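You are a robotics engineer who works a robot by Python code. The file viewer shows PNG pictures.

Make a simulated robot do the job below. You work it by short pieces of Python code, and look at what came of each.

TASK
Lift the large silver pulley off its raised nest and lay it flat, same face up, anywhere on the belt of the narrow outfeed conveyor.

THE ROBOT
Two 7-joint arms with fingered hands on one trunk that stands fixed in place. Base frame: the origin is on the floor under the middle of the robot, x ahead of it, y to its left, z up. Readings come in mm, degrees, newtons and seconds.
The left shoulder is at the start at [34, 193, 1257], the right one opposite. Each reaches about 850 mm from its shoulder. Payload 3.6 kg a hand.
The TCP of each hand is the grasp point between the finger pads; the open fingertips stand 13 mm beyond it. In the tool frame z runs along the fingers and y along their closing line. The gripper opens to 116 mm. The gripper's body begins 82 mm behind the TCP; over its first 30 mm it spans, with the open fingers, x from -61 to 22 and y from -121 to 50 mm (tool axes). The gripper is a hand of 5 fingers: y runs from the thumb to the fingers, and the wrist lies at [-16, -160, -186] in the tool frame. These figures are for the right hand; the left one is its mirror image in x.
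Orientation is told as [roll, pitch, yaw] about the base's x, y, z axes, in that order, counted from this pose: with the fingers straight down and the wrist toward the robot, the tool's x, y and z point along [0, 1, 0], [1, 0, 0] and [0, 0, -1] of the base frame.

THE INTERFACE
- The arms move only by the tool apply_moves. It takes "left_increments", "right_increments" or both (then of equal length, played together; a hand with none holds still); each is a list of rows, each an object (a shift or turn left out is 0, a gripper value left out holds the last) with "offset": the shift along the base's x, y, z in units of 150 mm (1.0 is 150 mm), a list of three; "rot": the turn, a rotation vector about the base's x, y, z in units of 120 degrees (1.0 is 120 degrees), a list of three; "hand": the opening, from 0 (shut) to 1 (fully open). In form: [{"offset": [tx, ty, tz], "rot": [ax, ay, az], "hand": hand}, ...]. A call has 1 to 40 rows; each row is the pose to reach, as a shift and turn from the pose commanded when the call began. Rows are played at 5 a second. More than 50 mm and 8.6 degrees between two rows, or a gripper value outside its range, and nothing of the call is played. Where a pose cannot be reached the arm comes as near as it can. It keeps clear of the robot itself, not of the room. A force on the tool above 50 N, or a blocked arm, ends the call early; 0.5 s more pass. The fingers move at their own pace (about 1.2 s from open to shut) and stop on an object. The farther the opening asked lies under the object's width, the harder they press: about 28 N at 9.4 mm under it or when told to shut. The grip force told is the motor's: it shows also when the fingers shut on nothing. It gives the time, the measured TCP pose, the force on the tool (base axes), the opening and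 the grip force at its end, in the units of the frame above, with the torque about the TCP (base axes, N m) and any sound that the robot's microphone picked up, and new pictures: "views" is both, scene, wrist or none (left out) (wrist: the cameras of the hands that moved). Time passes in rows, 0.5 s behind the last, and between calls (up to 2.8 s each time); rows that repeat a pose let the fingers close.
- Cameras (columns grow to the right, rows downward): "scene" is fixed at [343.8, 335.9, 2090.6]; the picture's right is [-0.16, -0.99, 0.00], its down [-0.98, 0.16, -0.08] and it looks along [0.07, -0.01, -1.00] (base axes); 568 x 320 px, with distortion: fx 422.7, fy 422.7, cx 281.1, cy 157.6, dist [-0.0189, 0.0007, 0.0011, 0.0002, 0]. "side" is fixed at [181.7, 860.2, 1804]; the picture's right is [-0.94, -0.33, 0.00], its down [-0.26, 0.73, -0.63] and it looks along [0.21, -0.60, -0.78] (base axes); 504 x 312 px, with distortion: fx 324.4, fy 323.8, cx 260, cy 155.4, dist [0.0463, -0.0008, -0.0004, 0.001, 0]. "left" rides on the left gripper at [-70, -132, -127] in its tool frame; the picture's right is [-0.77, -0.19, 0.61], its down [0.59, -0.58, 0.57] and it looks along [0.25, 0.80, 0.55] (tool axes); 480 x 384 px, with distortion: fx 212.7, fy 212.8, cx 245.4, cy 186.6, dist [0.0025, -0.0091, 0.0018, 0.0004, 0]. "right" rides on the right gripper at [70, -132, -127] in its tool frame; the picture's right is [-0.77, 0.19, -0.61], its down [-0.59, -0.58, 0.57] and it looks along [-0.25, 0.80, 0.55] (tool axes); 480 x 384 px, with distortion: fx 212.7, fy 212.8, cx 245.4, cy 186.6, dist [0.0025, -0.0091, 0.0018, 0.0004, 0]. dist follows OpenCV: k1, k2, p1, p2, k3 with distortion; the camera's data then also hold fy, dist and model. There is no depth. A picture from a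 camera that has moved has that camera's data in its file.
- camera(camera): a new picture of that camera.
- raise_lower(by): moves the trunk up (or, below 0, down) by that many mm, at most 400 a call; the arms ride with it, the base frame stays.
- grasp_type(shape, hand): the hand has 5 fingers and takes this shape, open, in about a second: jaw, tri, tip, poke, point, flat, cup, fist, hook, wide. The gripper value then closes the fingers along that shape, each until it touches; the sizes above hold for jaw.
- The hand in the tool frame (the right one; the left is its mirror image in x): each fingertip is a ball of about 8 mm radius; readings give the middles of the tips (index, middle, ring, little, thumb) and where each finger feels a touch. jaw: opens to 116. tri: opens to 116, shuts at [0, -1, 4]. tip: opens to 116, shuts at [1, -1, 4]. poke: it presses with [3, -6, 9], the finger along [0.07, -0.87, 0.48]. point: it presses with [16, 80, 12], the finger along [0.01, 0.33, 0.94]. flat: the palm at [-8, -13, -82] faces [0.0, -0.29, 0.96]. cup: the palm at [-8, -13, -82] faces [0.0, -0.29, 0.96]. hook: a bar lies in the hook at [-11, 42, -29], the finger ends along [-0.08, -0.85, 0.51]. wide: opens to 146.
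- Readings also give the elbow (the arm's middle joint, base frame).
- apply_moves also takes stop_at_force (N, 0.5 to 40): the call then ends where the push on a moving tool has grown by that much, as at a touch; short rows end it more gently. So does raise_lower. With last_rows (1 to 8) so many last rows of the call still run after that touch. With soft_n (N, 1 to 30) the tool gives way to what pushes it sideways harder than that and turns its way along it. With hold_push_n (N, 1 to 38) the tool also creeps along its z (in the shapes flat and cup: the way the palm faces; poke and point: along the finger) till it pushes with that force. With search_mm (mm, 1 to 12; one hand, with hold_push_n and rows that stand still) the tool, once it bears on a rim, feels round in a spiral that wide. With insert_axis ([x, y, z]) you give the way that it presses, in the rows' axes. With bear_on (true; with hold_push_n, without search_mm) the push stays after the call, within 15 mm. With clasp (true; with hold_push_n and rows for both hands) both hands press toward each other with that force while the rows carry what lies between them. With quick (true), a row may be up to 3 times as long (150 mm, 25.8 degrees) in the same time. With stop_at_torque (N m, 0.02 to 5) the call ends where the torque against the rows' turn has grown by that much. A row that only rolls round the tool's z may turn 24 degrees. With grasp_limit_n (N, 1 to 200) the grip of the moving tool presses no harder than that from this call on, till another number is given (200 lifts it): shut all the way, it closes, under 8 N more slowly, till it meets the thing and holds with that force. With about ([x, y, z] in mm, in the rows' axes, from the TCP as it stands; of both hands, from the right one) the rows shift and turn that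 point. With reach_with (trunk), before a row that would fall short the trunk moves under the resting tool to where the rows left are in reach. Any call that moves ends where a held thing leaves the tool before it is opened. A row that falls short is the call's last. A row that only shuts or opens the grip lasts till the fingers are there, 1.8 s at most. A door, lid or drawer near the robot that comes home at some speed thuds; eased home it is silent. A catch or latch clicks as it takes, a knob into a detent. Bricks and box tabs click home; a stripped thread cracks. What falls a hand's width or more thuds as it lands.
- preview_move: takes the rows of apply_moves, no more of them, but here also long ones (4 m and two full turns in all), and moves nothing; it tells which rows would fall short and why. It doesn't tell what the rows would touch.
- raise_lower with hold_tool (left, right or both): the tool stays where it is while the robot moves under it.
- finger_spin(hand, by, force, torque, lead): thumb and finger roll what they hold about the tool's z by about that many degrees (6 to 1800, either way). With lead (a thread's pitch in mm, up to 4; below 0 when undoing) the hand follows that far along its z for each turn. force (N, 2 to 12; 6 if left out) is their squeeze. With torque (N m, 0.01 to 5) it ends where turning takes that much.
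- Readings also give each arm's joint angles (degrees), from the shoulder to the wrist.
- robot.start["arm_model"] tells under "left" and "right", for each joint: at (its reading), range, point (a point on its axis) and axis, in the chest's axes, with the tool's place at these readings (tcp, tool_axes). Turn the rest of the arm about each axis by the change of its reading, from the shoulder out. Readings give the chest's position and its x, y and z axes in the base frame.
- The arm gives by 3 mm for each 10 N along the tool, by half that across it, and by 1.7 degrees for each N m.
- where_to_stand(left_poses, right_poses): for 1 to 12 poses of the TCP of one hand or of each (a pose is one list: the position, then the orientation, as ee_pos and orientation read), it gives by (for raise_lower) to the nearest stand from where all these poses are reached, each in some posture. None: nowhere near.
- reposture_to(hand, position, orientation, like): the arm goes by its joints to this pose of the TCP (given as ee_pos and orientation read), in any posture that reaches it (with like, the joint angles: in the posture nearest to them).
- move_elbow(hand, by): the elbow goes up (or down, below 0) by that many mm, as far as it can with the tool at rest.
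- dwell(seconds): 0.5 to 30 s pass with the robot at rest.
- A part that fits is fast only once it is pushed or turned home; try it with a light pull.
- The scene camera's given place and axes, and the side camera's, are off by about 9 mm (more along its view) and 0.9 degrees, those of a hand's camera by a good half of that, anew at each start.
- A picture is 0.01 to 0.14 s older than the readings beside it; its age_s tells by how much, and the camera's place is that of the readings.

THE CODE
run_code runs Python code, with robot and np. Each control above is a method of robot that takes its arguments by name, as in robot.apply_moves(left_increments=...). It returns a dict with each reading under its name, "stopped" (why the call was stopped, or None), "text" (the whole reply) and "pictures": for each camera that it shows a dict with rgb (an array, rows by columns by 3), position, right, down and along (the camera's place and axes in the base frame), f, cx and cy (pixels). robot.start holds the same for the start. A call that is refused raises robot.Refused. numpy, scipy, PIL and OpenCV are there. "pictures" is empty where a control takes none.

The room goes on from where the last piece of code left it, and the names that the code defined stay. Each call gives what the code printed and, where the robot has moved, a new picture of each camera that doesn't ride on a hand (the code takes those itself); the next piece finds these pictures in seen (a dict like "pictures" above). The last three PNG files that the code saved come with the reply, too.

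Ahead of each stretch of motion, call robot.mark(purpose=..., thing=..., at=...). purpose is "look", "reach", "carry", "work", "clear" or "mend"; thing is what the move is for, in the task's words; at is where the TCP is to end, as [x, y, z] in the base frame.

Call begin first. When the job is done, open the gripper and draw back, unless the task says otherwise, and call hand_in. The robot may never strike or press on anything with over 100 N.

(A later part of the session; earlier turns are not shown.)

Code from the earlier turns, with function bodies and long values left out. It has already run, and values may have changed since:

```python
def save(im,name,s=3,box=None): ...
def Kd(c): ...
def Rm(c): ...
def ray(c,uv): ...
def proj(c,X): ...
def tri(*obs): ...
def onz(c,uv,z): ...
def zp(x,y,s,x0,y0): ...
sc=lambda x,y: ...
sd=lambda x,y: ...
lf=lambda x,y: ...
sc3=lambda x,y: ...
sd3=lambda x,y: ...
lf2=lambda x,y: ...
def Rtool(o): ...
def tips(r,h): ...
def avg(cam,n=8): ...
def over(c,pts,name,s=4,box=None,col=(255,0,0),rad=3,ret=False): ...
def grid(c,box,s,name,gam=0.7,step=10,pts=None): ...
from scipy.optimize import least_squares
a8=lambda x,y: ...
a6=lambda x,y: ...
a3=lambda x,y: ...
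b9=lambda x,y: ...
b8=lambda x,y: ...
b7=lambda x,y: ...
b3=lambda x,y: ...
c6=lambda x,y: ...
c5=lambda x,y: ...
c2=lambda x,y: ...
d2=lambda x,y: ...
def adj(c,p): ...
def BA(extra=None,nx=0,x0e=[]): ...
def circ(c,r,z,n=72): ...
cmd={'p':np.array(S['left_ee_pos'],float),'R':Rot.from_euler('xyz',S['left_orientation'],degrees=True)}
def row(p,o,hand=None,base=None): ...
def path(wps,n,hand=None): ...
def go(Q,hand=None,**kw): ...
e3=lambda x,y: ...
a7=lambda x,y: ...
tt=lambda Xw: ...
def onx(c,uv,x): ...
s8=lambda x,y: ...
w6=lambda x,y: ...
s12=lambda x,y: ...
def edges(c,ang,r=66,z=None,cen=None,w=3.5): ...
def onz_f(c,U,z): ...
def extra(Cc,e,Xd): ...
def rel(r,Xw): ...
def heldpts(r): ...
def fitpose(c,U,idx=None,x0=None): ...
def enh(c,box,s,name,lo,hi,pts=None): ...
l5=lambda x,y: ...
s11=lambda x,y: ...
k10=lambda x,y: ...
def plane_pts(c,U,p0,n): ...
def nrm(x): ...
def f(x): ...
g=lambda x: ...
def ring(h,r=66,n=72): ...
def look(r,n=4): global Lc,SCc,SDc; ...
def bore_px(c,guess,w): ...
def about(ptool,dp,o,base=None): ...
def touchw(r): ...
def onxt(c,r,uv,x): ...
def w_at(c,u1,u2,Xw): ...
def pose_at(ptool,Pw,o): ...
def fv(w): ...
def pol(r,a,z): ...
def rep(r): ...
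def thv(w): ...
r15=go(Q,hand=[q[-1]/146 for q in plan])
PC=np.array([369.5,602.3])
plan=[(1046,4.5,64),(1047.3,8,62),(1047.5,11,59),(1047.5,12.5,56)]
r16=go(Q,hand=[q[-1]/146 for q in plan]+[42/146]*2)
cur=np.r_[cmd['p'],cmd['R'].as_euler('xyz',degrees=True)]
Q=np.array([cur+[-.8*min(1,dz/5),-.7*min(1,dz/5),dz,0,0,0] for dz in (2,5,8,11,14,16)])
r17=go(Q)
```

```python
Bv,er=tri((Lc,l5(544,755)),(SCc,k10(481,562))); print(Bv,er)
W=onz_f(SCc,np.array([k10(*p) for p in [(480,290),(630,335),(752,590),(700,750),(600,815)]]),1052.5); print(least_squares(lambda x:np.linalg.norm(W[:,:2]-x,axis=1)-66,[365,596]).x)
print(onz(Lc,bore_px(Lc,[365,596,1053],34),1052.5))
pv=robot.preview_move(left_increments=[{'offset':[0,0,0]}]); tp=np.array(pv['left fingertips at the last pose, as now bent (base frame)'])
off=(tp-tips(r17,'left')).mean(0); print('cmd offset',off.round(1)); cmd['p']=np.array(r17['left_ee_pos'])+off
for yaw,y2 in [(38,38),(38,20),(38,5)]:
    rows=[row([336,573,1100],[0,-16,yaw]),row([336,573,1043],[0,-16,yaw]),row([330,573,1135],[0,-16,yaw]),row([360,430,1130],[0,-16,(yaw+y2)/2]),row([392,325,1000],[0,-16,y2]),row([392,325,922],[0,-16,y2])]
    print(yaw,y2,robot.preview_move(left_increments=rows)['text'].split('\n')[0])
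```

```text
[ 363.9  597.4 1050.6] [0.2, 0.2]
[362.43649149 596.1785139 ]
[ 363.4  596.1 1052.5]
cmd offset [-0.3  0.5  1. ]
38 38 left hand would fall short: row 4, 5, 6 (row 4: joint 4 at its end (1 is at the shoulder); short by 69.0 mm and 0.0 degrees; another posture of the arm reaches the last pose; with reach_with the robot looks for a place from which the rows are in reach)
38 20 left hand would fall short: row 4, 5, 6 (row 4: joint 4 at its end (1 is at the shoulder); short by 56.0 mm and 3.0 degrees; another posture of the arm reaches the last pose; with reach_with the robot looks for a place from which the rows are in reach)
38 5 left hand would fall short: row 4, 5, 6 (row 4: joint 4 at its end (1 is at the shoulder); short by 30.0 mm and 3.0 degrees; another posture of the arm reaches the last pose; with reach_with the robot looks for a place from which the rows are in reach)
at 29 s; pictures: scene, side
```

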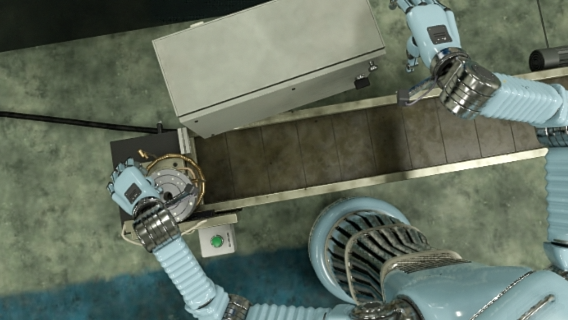

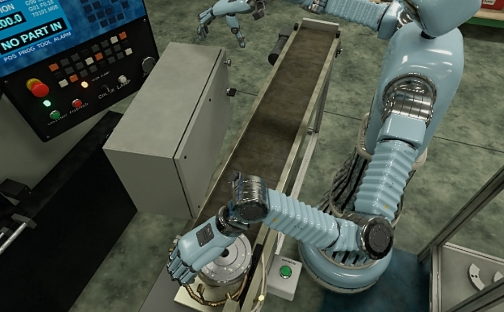

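```python
def prev(wps,n):
    Qp=path(wps,n); return robot.preview_move(left_increments=[row(q[:3],q[3:]) for q in Qp])['text'].split('\n')[0][:330]
pre=[([336,573,1100],[0,-16,32]),([336,573,1043],[0,-16,32])]
for mid,end in [((372,500,15),(385,340,10)),((372,500,10),(385,300,0)),((372,500,15),(388,360,20)),((372,500,10),(388,250,15))]:
    w=pre+[([342,573,1125],[0,-16,30]),([mid[0],mid[1],1130],[0,-16,mid[2]]),([376,410,1110],[0,-16,0]),([end[0],end[1]+5,1000],[0,-16,end[2]]),([end[0],end[1],922],[0,-16,end[2]])]
    print(mid,end,prev(w,36))
```

```text
(372, 500, 15) (385, 340, 10) left hand would fall short: row 26, 31, 32, 33, 34, 35, 36 (row 26: joint 1, 4 at its end (1 is at the shoulder); short by 9.0 mm and 1.0 degrees; another posture of the arm reaches the last pose; with reach_with the robot looks for a place from which the rows are in reach)
(372, 500, 10) (385, 300, 0) left hand would fall short: row 26, 31, 32, 33, 34, 35, 36 (row 26: joint 1, 4 at its end (1 is at the shoulder); short by 27.0 mm and 0.0 degrees; another posture of the arm reaches the last pose; with reach_with the robot looks for a place from which the rows are in reach)
(372, 500, 15) (388, 360, 20) left hand would fall short: row 25, 26, 27, 31, 32, 33, 34, 35, 36 (row 25: joint 4 at its end (1 is at the shoulder); short by 17.0 mm and 4.0 degrees; another posture of the arm reaches the last pose; with reach_with the robot looks for a place from which the rows are in reach)
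(372, 500, 10) (388, 250, 15) left hand would fall short: row 23, 24, 25, 26, 27, 28, 29, 30, 31, 32, 33, 34, 35, 36 (row 23: joint 4 at its end (1 is at the shoulder); short by 18.0 mm and 1.0 degrees; another posture of the arm reaches the last pose; with reach_with the robot looks for a place from which the rows are in reach)
at 29 s; pictures: scene, side
```

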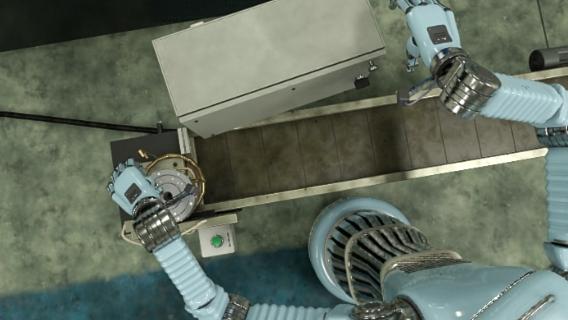

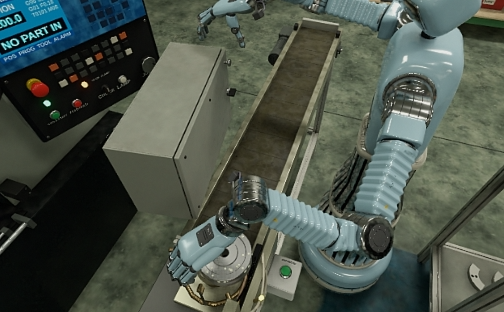

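```python
for dz in (0,90,130):
  for mid,end in [((372,500,10),(388,350,10)),((372,500,10),(388,350,-10)),((372,500,15),(390,350,20)),((372,500,0),(392,330,-22))]:
    w=pre+[([342,573,1128-dz],[0,-16,30]),([mid[0],mid[1],1130-dz],[0,-16,mid[2]]),([378,410,1110-dz],[0,-16,min(0,end[2]) if dz==0 else end[2]]),([end[0],end[1]+5,1000-dz],[0,-16,end[2]]),([end[0],end[1],922-dz],[0,-16,end[2]])]
    print(dz,mid,end,prev(w,36)[:190])
print(robot.where_to_stand(left_poses=[[336,573,1043,0,-16,32],[372,500,1130,0,-16,15],[378,410,1110,0,-16,10],[388,350,922,0,-16,15]])['text'])
```

```text
0 (372, 500, 10) (388, 350, 10) every row is in reach
0 (372, 500, 10) (388, 350, -10) every row is in reach
0 (372, 500, 15) (390, 350, 20) left hand would fall short: row 25, 26, 27, 28, 30, 31, 32, 33, 34, 35, 36 (row 25: joint 4 at its end (1 is at the shoulder); short by 21.0 mm and 5.0 degrees; another posture of the arm re
0 (372, 500, 0) (392, 330, -22) every row is in reach
90 (372, 500, 10) (388, 350, 10) every row is in reach
90 (372, 500, 10) (388, 350, -10) every row is in reach
90 (372, 500, 15) (390, 350, 20) every row is in reach
90 (372, 500, 0) (392, 330, -22) every row is in reach
130 (372, 500, 10) (388, 350, 10) every row is in reach
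130 (372, 500, 10) (388, 350, -10) every row is in reach
130 (372, 500, 15) (390, 350, 20) every row is in reach
130 (372, 500, 0) (392, 330, -22) every row is in reach
by: 0.0
at 29 s; pictures: scene, side
```

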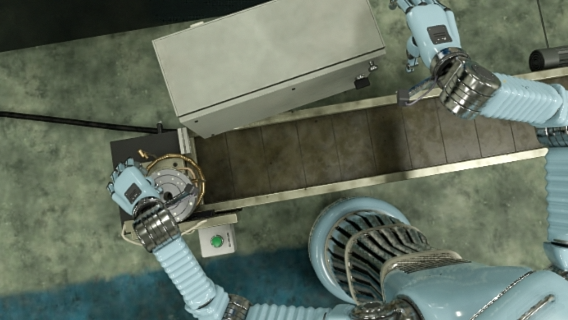

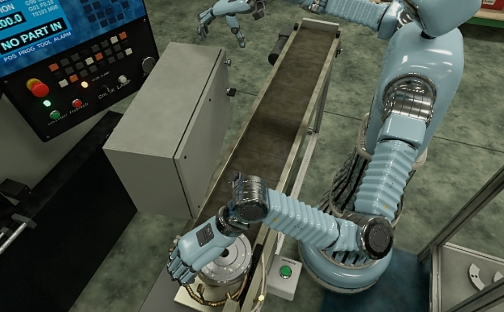

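```python
PC=np.array([361.2,594.5]); YAW=25
robot.mark(purpose='reach',thing='large silver pulley',at=[328.,579.,1043.])
Q=path([([372,609,1092],[0,2,35]),([326,578,1088],[0,-16,YAW])],9); print(Q.round(1))
r18=go(Q,hand=list(np.linspace(44,100,9)/146))
r18=robot.grasp_type(shape='tip',hand='left'); print('\n'.join(l for l in r18['text'].split('\n') if not l.startswith('right')))
look(r18); rep(r18)
pts=np.vstack([tips(r18,'left'),circ(PC,66,1055,36)])
grid(Lc,(100,80,420,384),4,'left.png',.8,pts=pts)
grid(SDc,(175,170,335,312),9,'side.png',.8,pts=pts)
```

```text
[[ 398.6  627.8 1069.2   -0.4   11.6   40.7]
 [ 392.6  623.5 1077.    -0.2    9.5   39.4]
 [ 383.2  616.8 1087.    -0.1    6.1   37.4]
 [ 371.3  608.5 1092.     0.     1.8   34.9]
 [ 358.4  599.6 1091.9    0.    -3.2   32.1]
 [ 345.8  591.2 1091.2    0.    -8.    29.3]
 [ 335.4  584.2 1089.9    0.   -12.2   27.1]
 [ 328.4  579.6 1088.6    0.   -15.    25.5]
 [ 326.   578.  1088.     0.   -16.    25. ]]
clock: 31.7
left_ee_pos: [326.5, 577.3, 1088.6]
left_orientation: [-0.3, -16.0, 25.1]
left_ft_force: [-1.1, 0.4, 0.4]
left_ft_torque: [0.0, 0.0, 0.0]
left_grip_width: 98.2
left_finger_force: 0.0
left_shape: wide
left_fingertips: [[-9.3, 56.5, 5.2], [10.0, 57.1, 5.8], [27.1, 57.8, -0.5], [43.6, 61.5, -15.9], [0.0, -59.2, 4.0]]
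left_joint angles: [-19.4, 37.3, 60.6, 124.4, 53.2, -69.0, 2.0]
left_elbow: [-62.7, 397.7, 1041.7]
left joints allow a turn about the tool's z of: [110.0, -220.0]
trunk travel left (down, up): [-450.0, 312.0]
chest position: [16.2, -0.5, 1257.9]
chest axes: [[0.9987, 0.0, -0.051], [0.0, 1.0, -0.0003], [0.051, 0.0003, 0.9987]]
clock: 32.6
left_ee_pos: [326.5, 577.4, 1088.7]
left_orientation: [-0.2, -15.9, 25.1]
left_ft_force: [0.1, -0.9, -0.4]
left_ft_torque: [0.02, -0.01, 0.0]
left_grip_width: 106.6
left_finger_force: 0.1
left_shape: tip
left_fingertips: [[-0.2, 66.4, 5.1], [9.1, -17.6, -36.6], [26.5, -25.5, -47.4], [36.9, -28.9, -54.3], [-0.1, -66.9, 4.6]]
left_joint angles: [-19.3, 37.3, 60.6, 124.4, 53.2, -69.1, 2.1]
left_elbow: [-62.7, 397.7, 1041.7]
trunk travel left (down, up): [-450.0, 312.0]
chest position: [16.1, -0.5, 1257.9]
chest axes: [[0.9987, -0.0001, -0.051], [0.0, 1.0, -0.0003], [0.051, 0.0003, 0.9987]]
touch []
[[ 385.7  604.9 1102. ]
 [ 298.2  574.3 1119. ]
 [ 281.2  585.6 1127.2]
 [ 272.2  592.9 1132.9]
 [ 269.4  550.5 1065.9]] [ 26.6  66.2  80.4  89.1 101.8]
at 33 s; pictures: scene, side, scene.png, left.png, side.png
```

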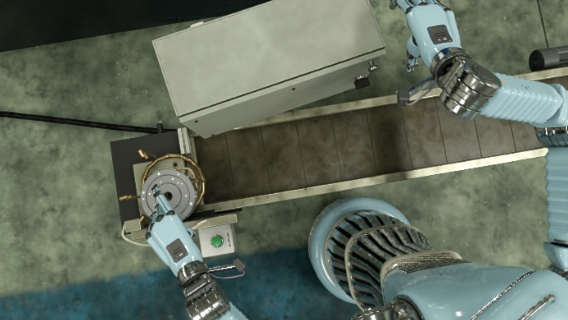

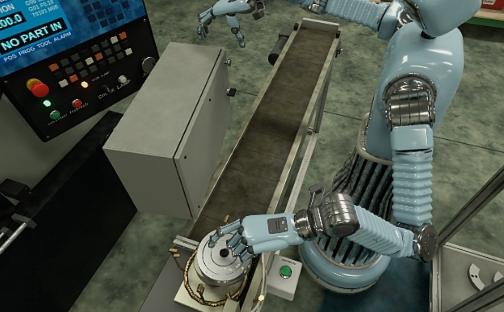

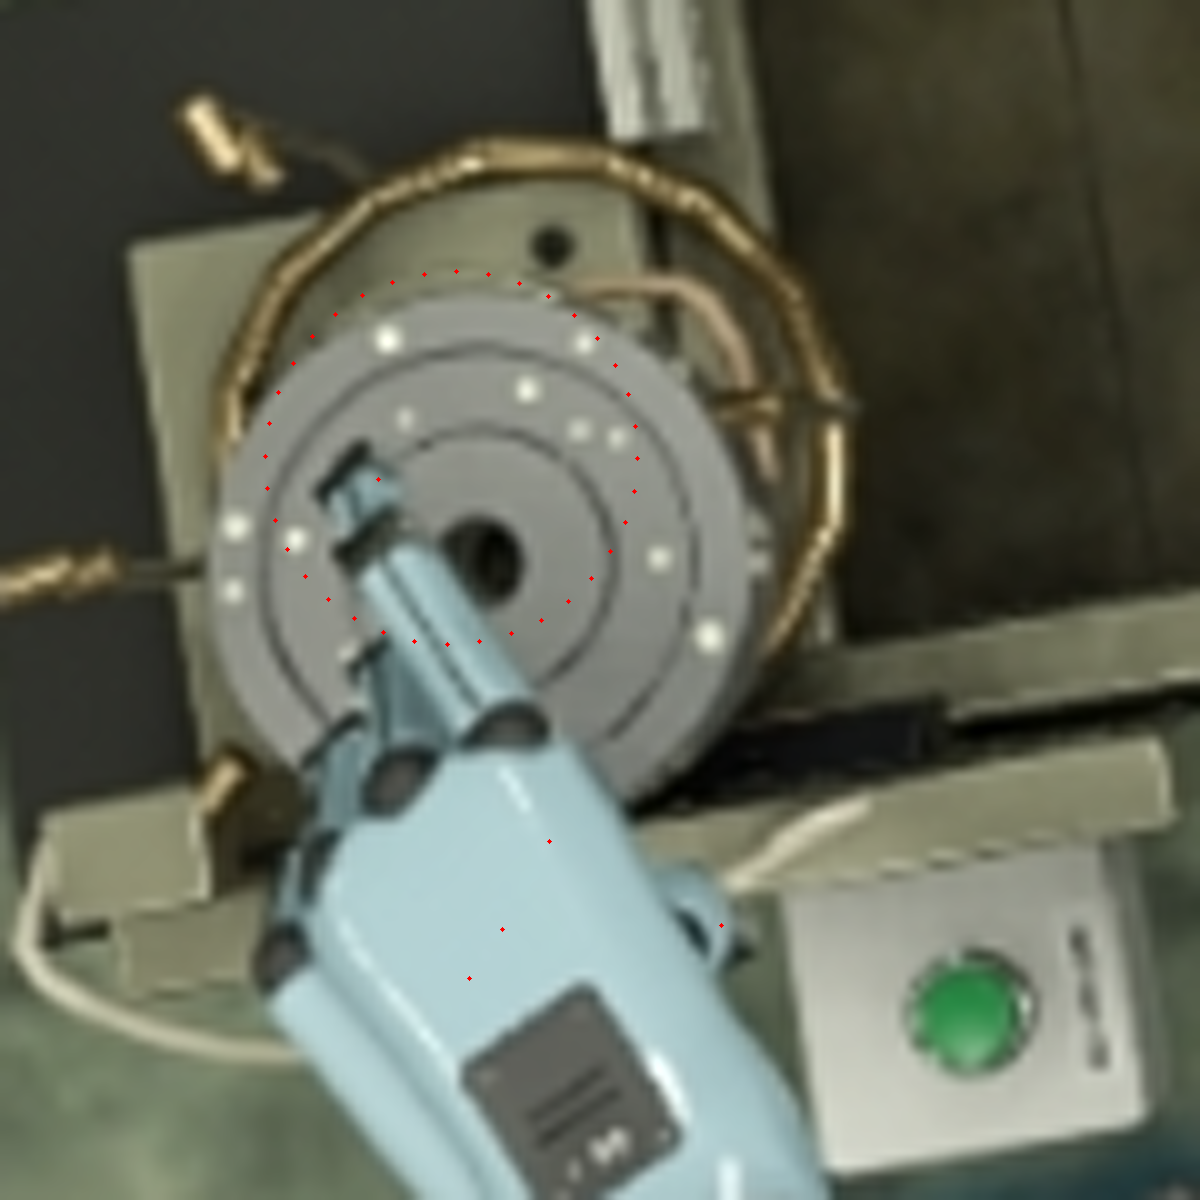

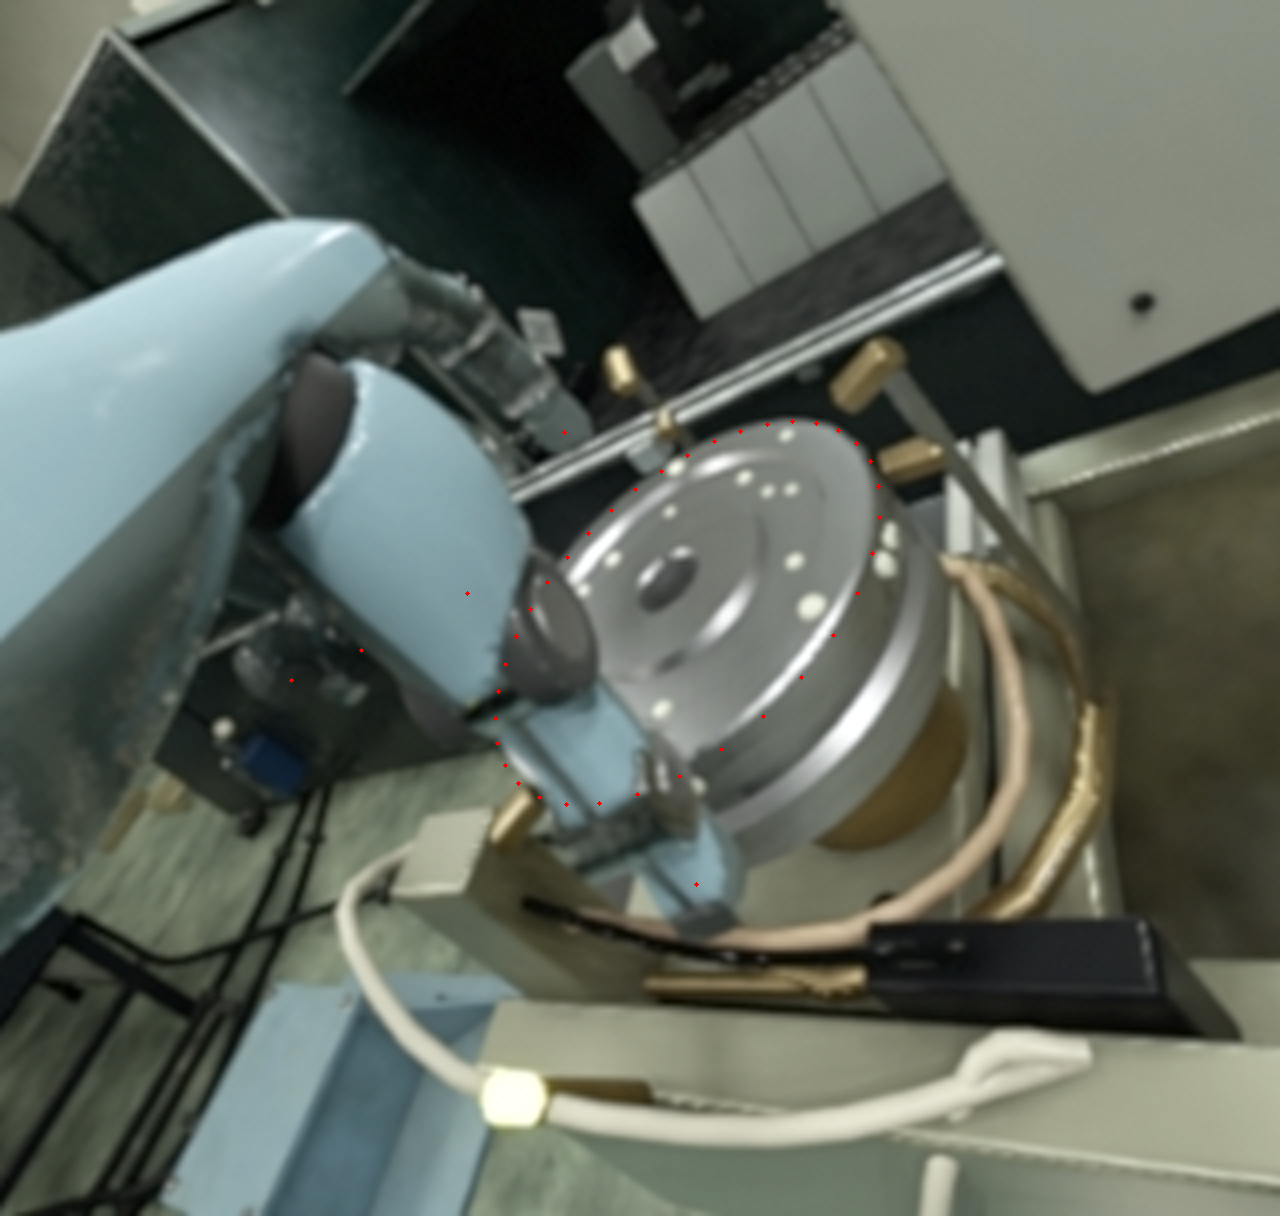

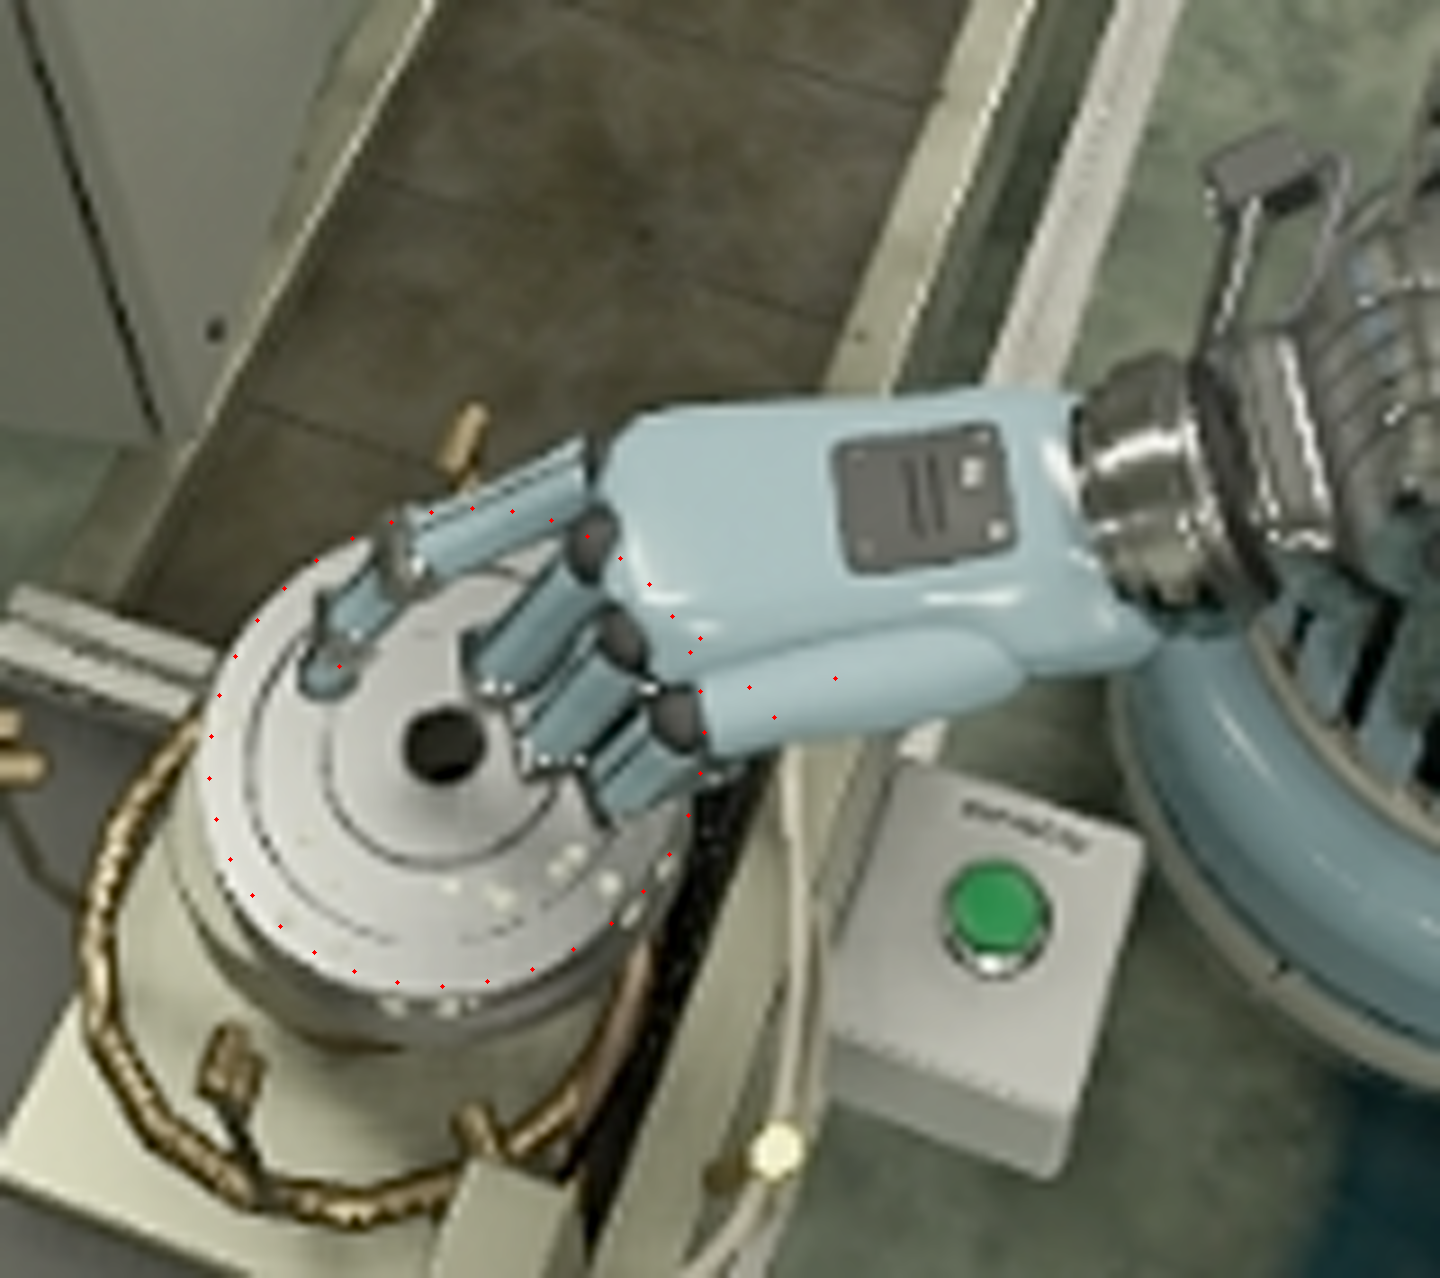

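```python
PC=np.array([361.2,594.8]); O=[0,-16,25]
ix=lambda h:np.array([0,8.2+58.2*h,5.])
h=.57
fin=pose_at(ix(h),np.r_[PC,1049.],O); print(fin.round(1))
dl=cmd['p']-np.array(r18['left_ee_pos']); print(dl.round(1))
fin[:2]+=dl[:2]*.7
cur=np.r_[cmd['p'],0,-16,25]
zs=[1085,1078,1071,1065,1060,1055,1050,1046,fin[2]]
Q=np.array([np.r_[cur[:2]+(fin[:2]-cur[:2])*min(1,(i+1)/3),z,O] for i,z in enumerate(zs)]); print(Q.round(1))
robot.mark(purpose='reach',thing='large silver pulley',at=Q[-1,:3].round(1).tolist())
r19=go(Q,hand=[.8,.62]+[h]*7)
look(r19); rep(r19)
```

```text
[ 323.9  577.4 1042.4    0.   -16.    25. ]
[-0.5  0.6 -0.7]
[[ 325.2  577.9 1085.     0.   -16.    25. ]
 [ 324.4  577.9 1078.     0.   -16.    25. ]
 [ 323.6  577.8 1071.     0.   -16.    25. ]
 [ 323.6  577.8 1065.     0.   -16.    25. ]
 [ 323.6  577.8 1060.     0.   -16.    25. ]
 [ 323.6  577.8 1055.     0.   -16.    25. ]
 [ 323.6  577.8 1050.     0.   -16.    25. ]
 [ 323.6  577.8 1046.     0.   -16.    25. ]
 [ 323.6  577.8 1042.4    0.   -16.    25. ]]
clock: 35.2
left_ee_pos: [323.6, 578.2, 1044.8]
left_orientation: [-0.2, -15.9, 25.1]
left_ft_force: [-0.2, 0.7, 2.9]
left_ft_torque: [0.06, 0.09, 0.01]
left_grip_width: 65.9
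left_finger_force: 0.1
left_shape: tip
left_fingertips: [[0.6, 40.6, 4.9], [9.3, -21.2, -40.8], [25.7, -27.0, -51.2], [36.1, -28.5, -60.1], [-1.3, -42.0, 4.8]]
left_touch: [-, [11.5, -8.5, -12.9], -, -, -]
left_joint angles: [-20.3, 31.6, 57.1, 122.8, 51.2, -63.2, -2.7]
left_elbow: [-71.9, 373.4, 1024.0]
left joints allow a turn about the tool's z of: [120.0, -230.0]
trunk travel left (down, up): [-450.0, 312.0]
chest position: [16.1, -0.6, 1257.9]
chest axes: [[0.9987, 0.0, -0.0509], [0.0, 1.0, -0.0002], [0.0509, 0.0002, 0.9987]]
touch [None, array([ 308.1,  583.7, 1054.8]), None, None, None]
[[ 359.9  595.9 1051.2]
 [ 291.   573.4 1078.2]
 [ 276.4  584.7 1086.6]
 [ 268.5  592.5 1094.7]
 [ 288.8  560.4 1028.7]] [ 1.7 73.4 85.4 92.7 80.2]
at 35 s; pictures: scene, side, left.png, side.png, scene.png
```

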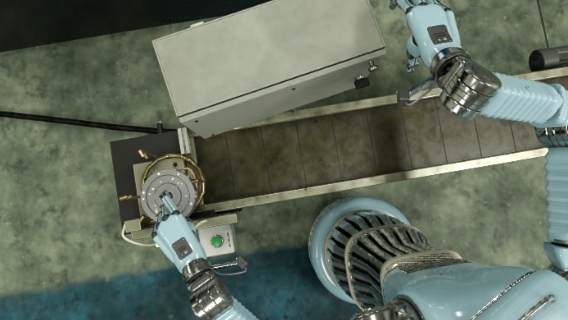

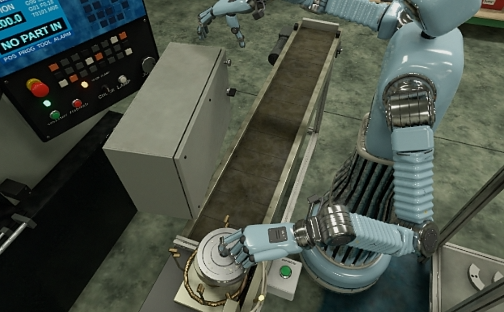

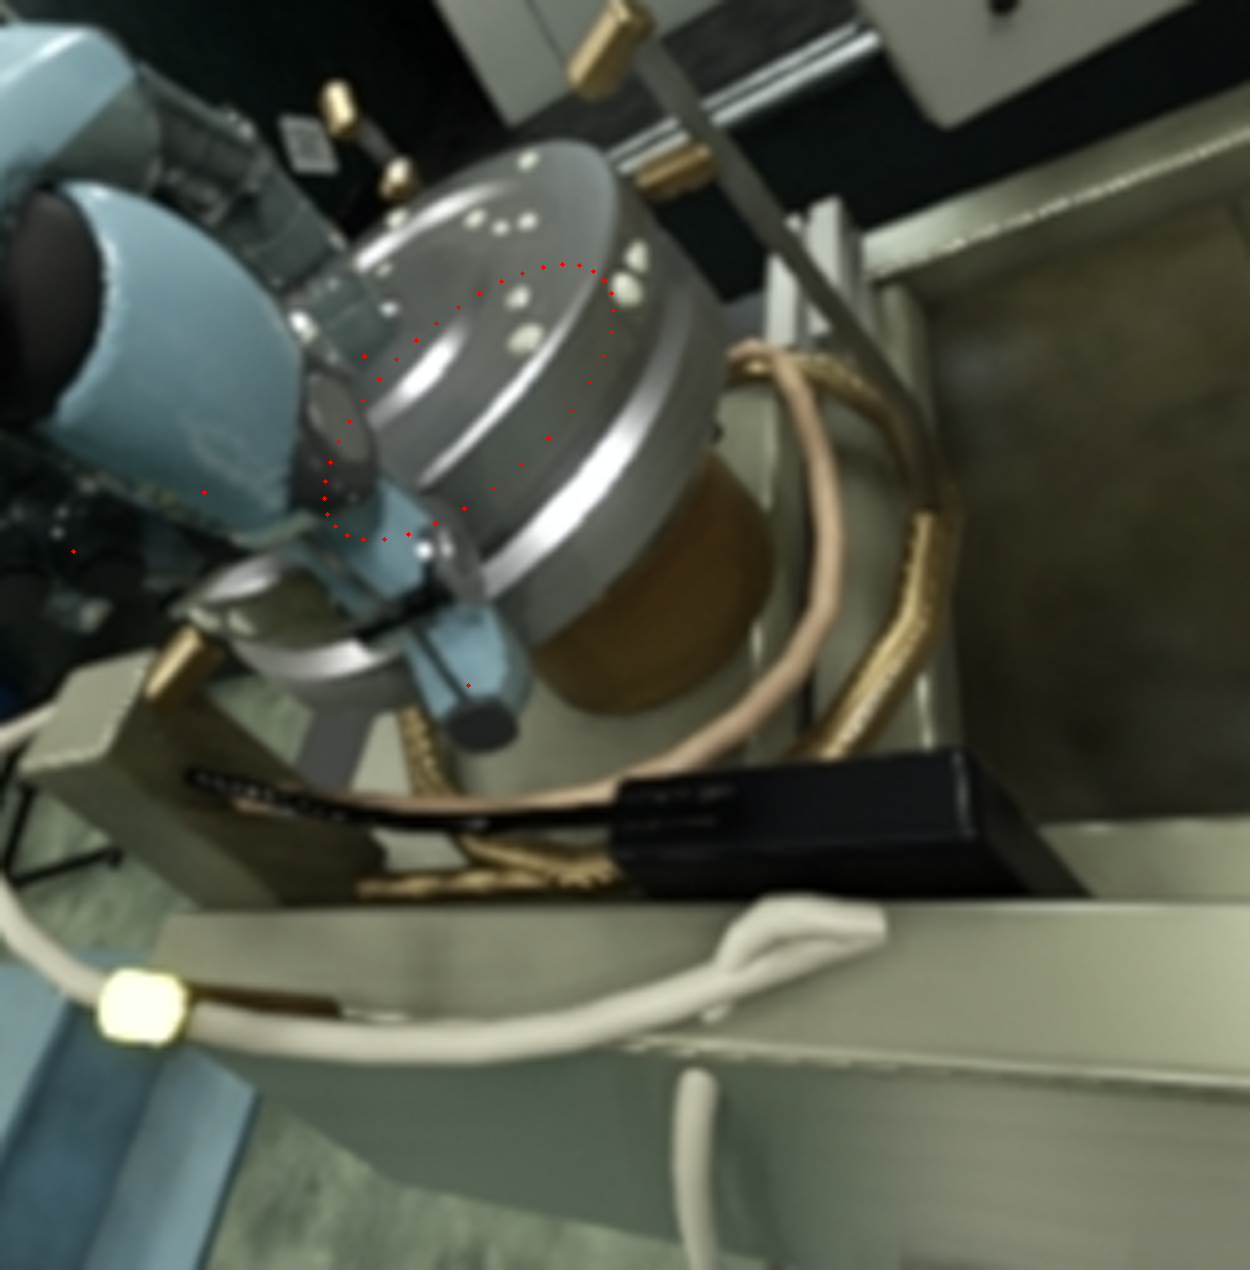

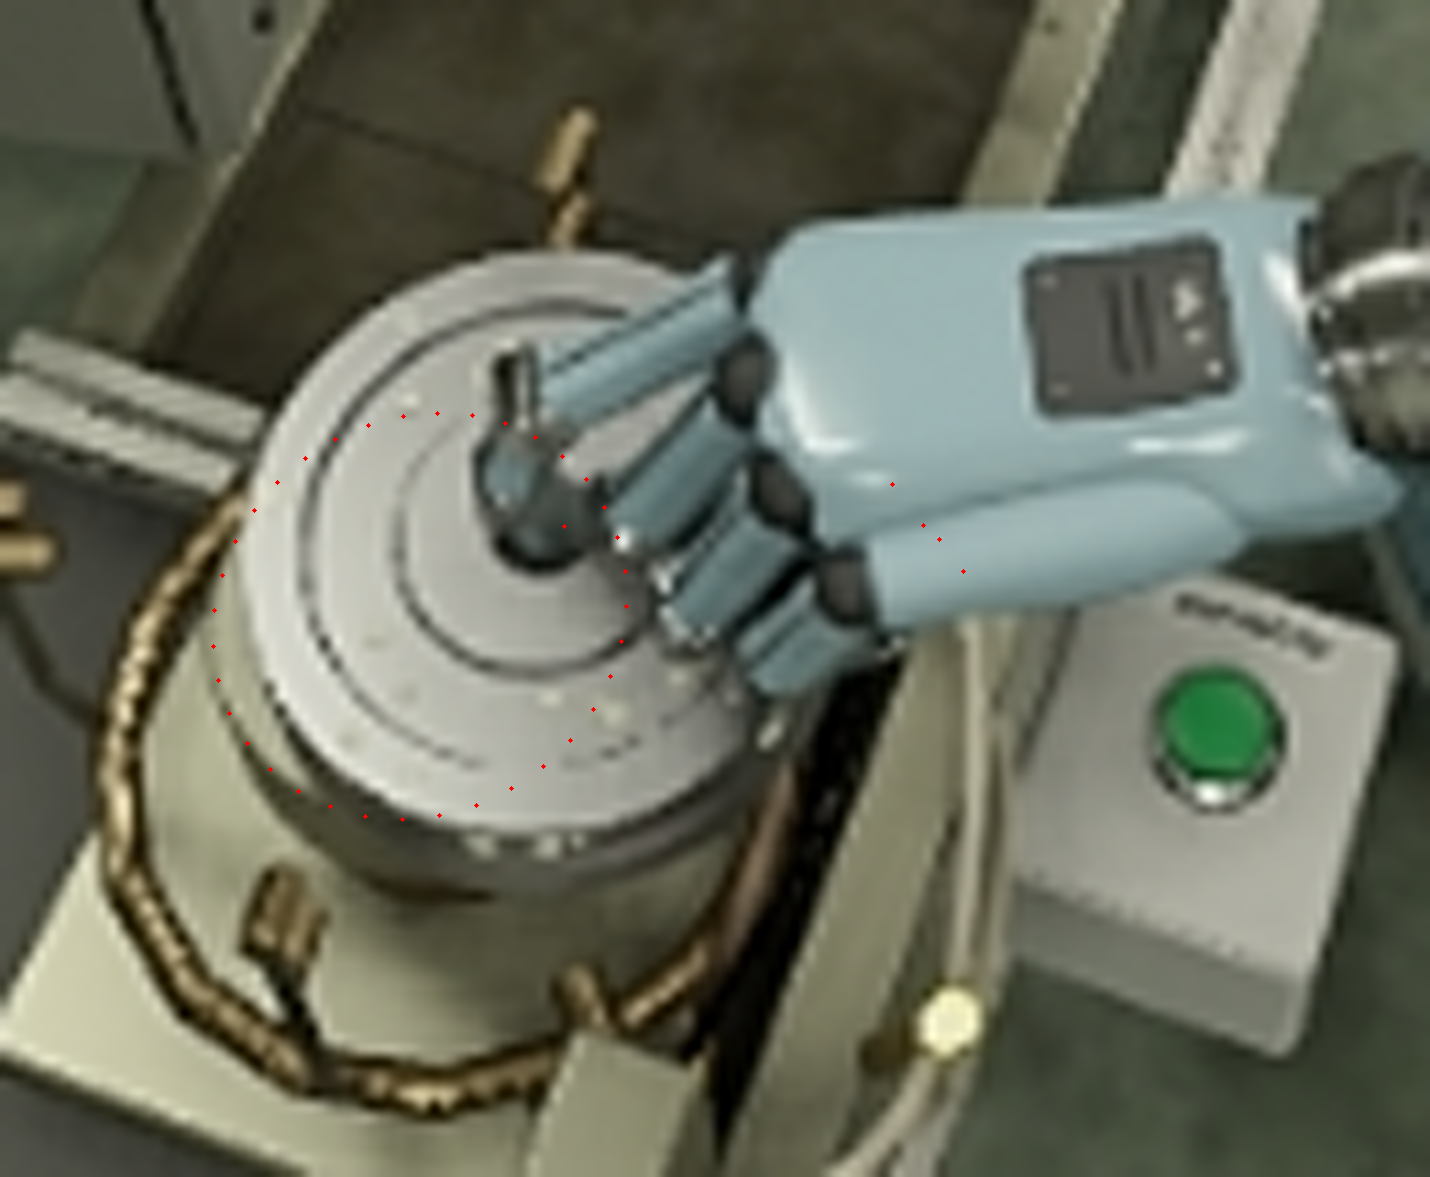

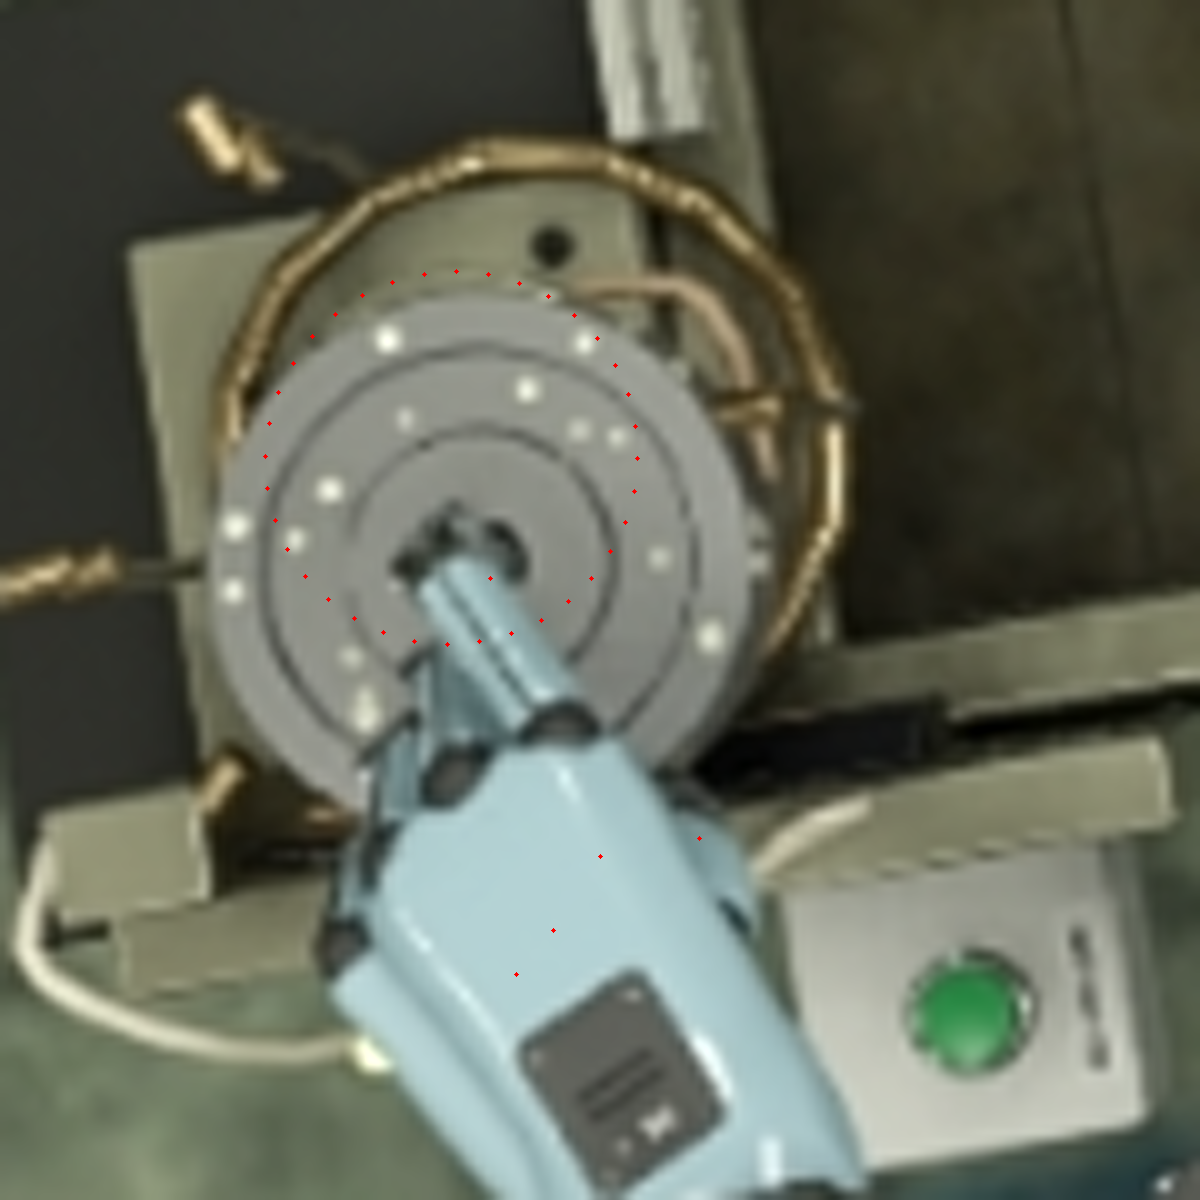

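```python
dl=cmd['p']-np.array(r19['left_ee_pos']); print(dl.round(1))
tg=np.r_[PC+[-.9,.1]+dl[:2],1047.2]
plan=[(1049,-15.5,.54),(1048,-15,.51),(1047.2,-14.5,.485)]
Q=[pose_at(ix(hh),np.r_[tg[:2],z],[0,p,25]) for z,p,hh in plan]; Q=np.array(Q+[Q[-1],Q[-1]]); print(Q.round(1))
r20=go(Q,hand=[q[-1] for q in plan]+[42.5/116]*2)
look(r20); rep(r20)
```

```text
[-0.  -0.4 -2.4]
[[ 324.4  577.8 1043.2    0.   -15.5   25. ]
 [ 325.9  578.5 1043.     0.   -15.    25. ]
 [ 327.2  579.1 1042.9    0.   -14.5   25. ]
 [ 327.2  579.1 1042.9    0.   -14.5   25. ]
 [ 327.2  579.1 1042.9    0.   -14.5   25. ]]
clock: 37.0
left_ee_pos: [324.7, 578.3, 1043.0]
left_orientation: [-0.2, -14.8, 25.3]
left_ft_force: [-2.1, -0.3, 0.5]
left_mean force: [-4.06, -0.56, 1.53]
left_ft_torque: [0.16, -0.29, 0.1]
left_grip_width: 56.7
left_finger_force: 28.7
left_shape: tip
left_fingertips: [[-0.3, 36.5, 4.2], [10.1, -20.2, -46.9], [26.1, -25.9, -64.7], [38.0, -27.4, -71.0], [-1.7, -34.8, 6.9]]
left_touch: [[-1.2, 32.0, 3.1], -, -, -, [-2.5, -22.2, -13.3]]
left_joint angles: [-20.0, 32.5, 56.7, 122.5, 50.6, -64.4, -1.7]
left_elbow: [-71.8, 379.0, 1023.8]
left joints allow a turn about the tool's z of: [110.0, -220.0]
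trunk travel left (down, up): [-450.0, 312.0]
chest position: [14.1, -0.2, 1258.0]
chest axes: [[0.9987, 0.0004, -0.0504], [-0.0004, 1.0, -0.0001], [0.0504, 0.0001, 0.9987]]
touch [array([ 353.9,  590.8, 1048.2]), None, None, None, array([ 303.3,  565.5, 1050.2])]
[[ 357.7  593.6 1048.3]
 [ 291.8  574.1 1083.1]
 [ 275.9  584.3 1098.8]
 [ 268.   593.8 1104.5]
 [ 296.6  563.1 1027.4]] [ 3.7 72.4 85.9 93.2 71.9]
at 37 s; pictures: scene, side, left.png, side.png, scene.png
```

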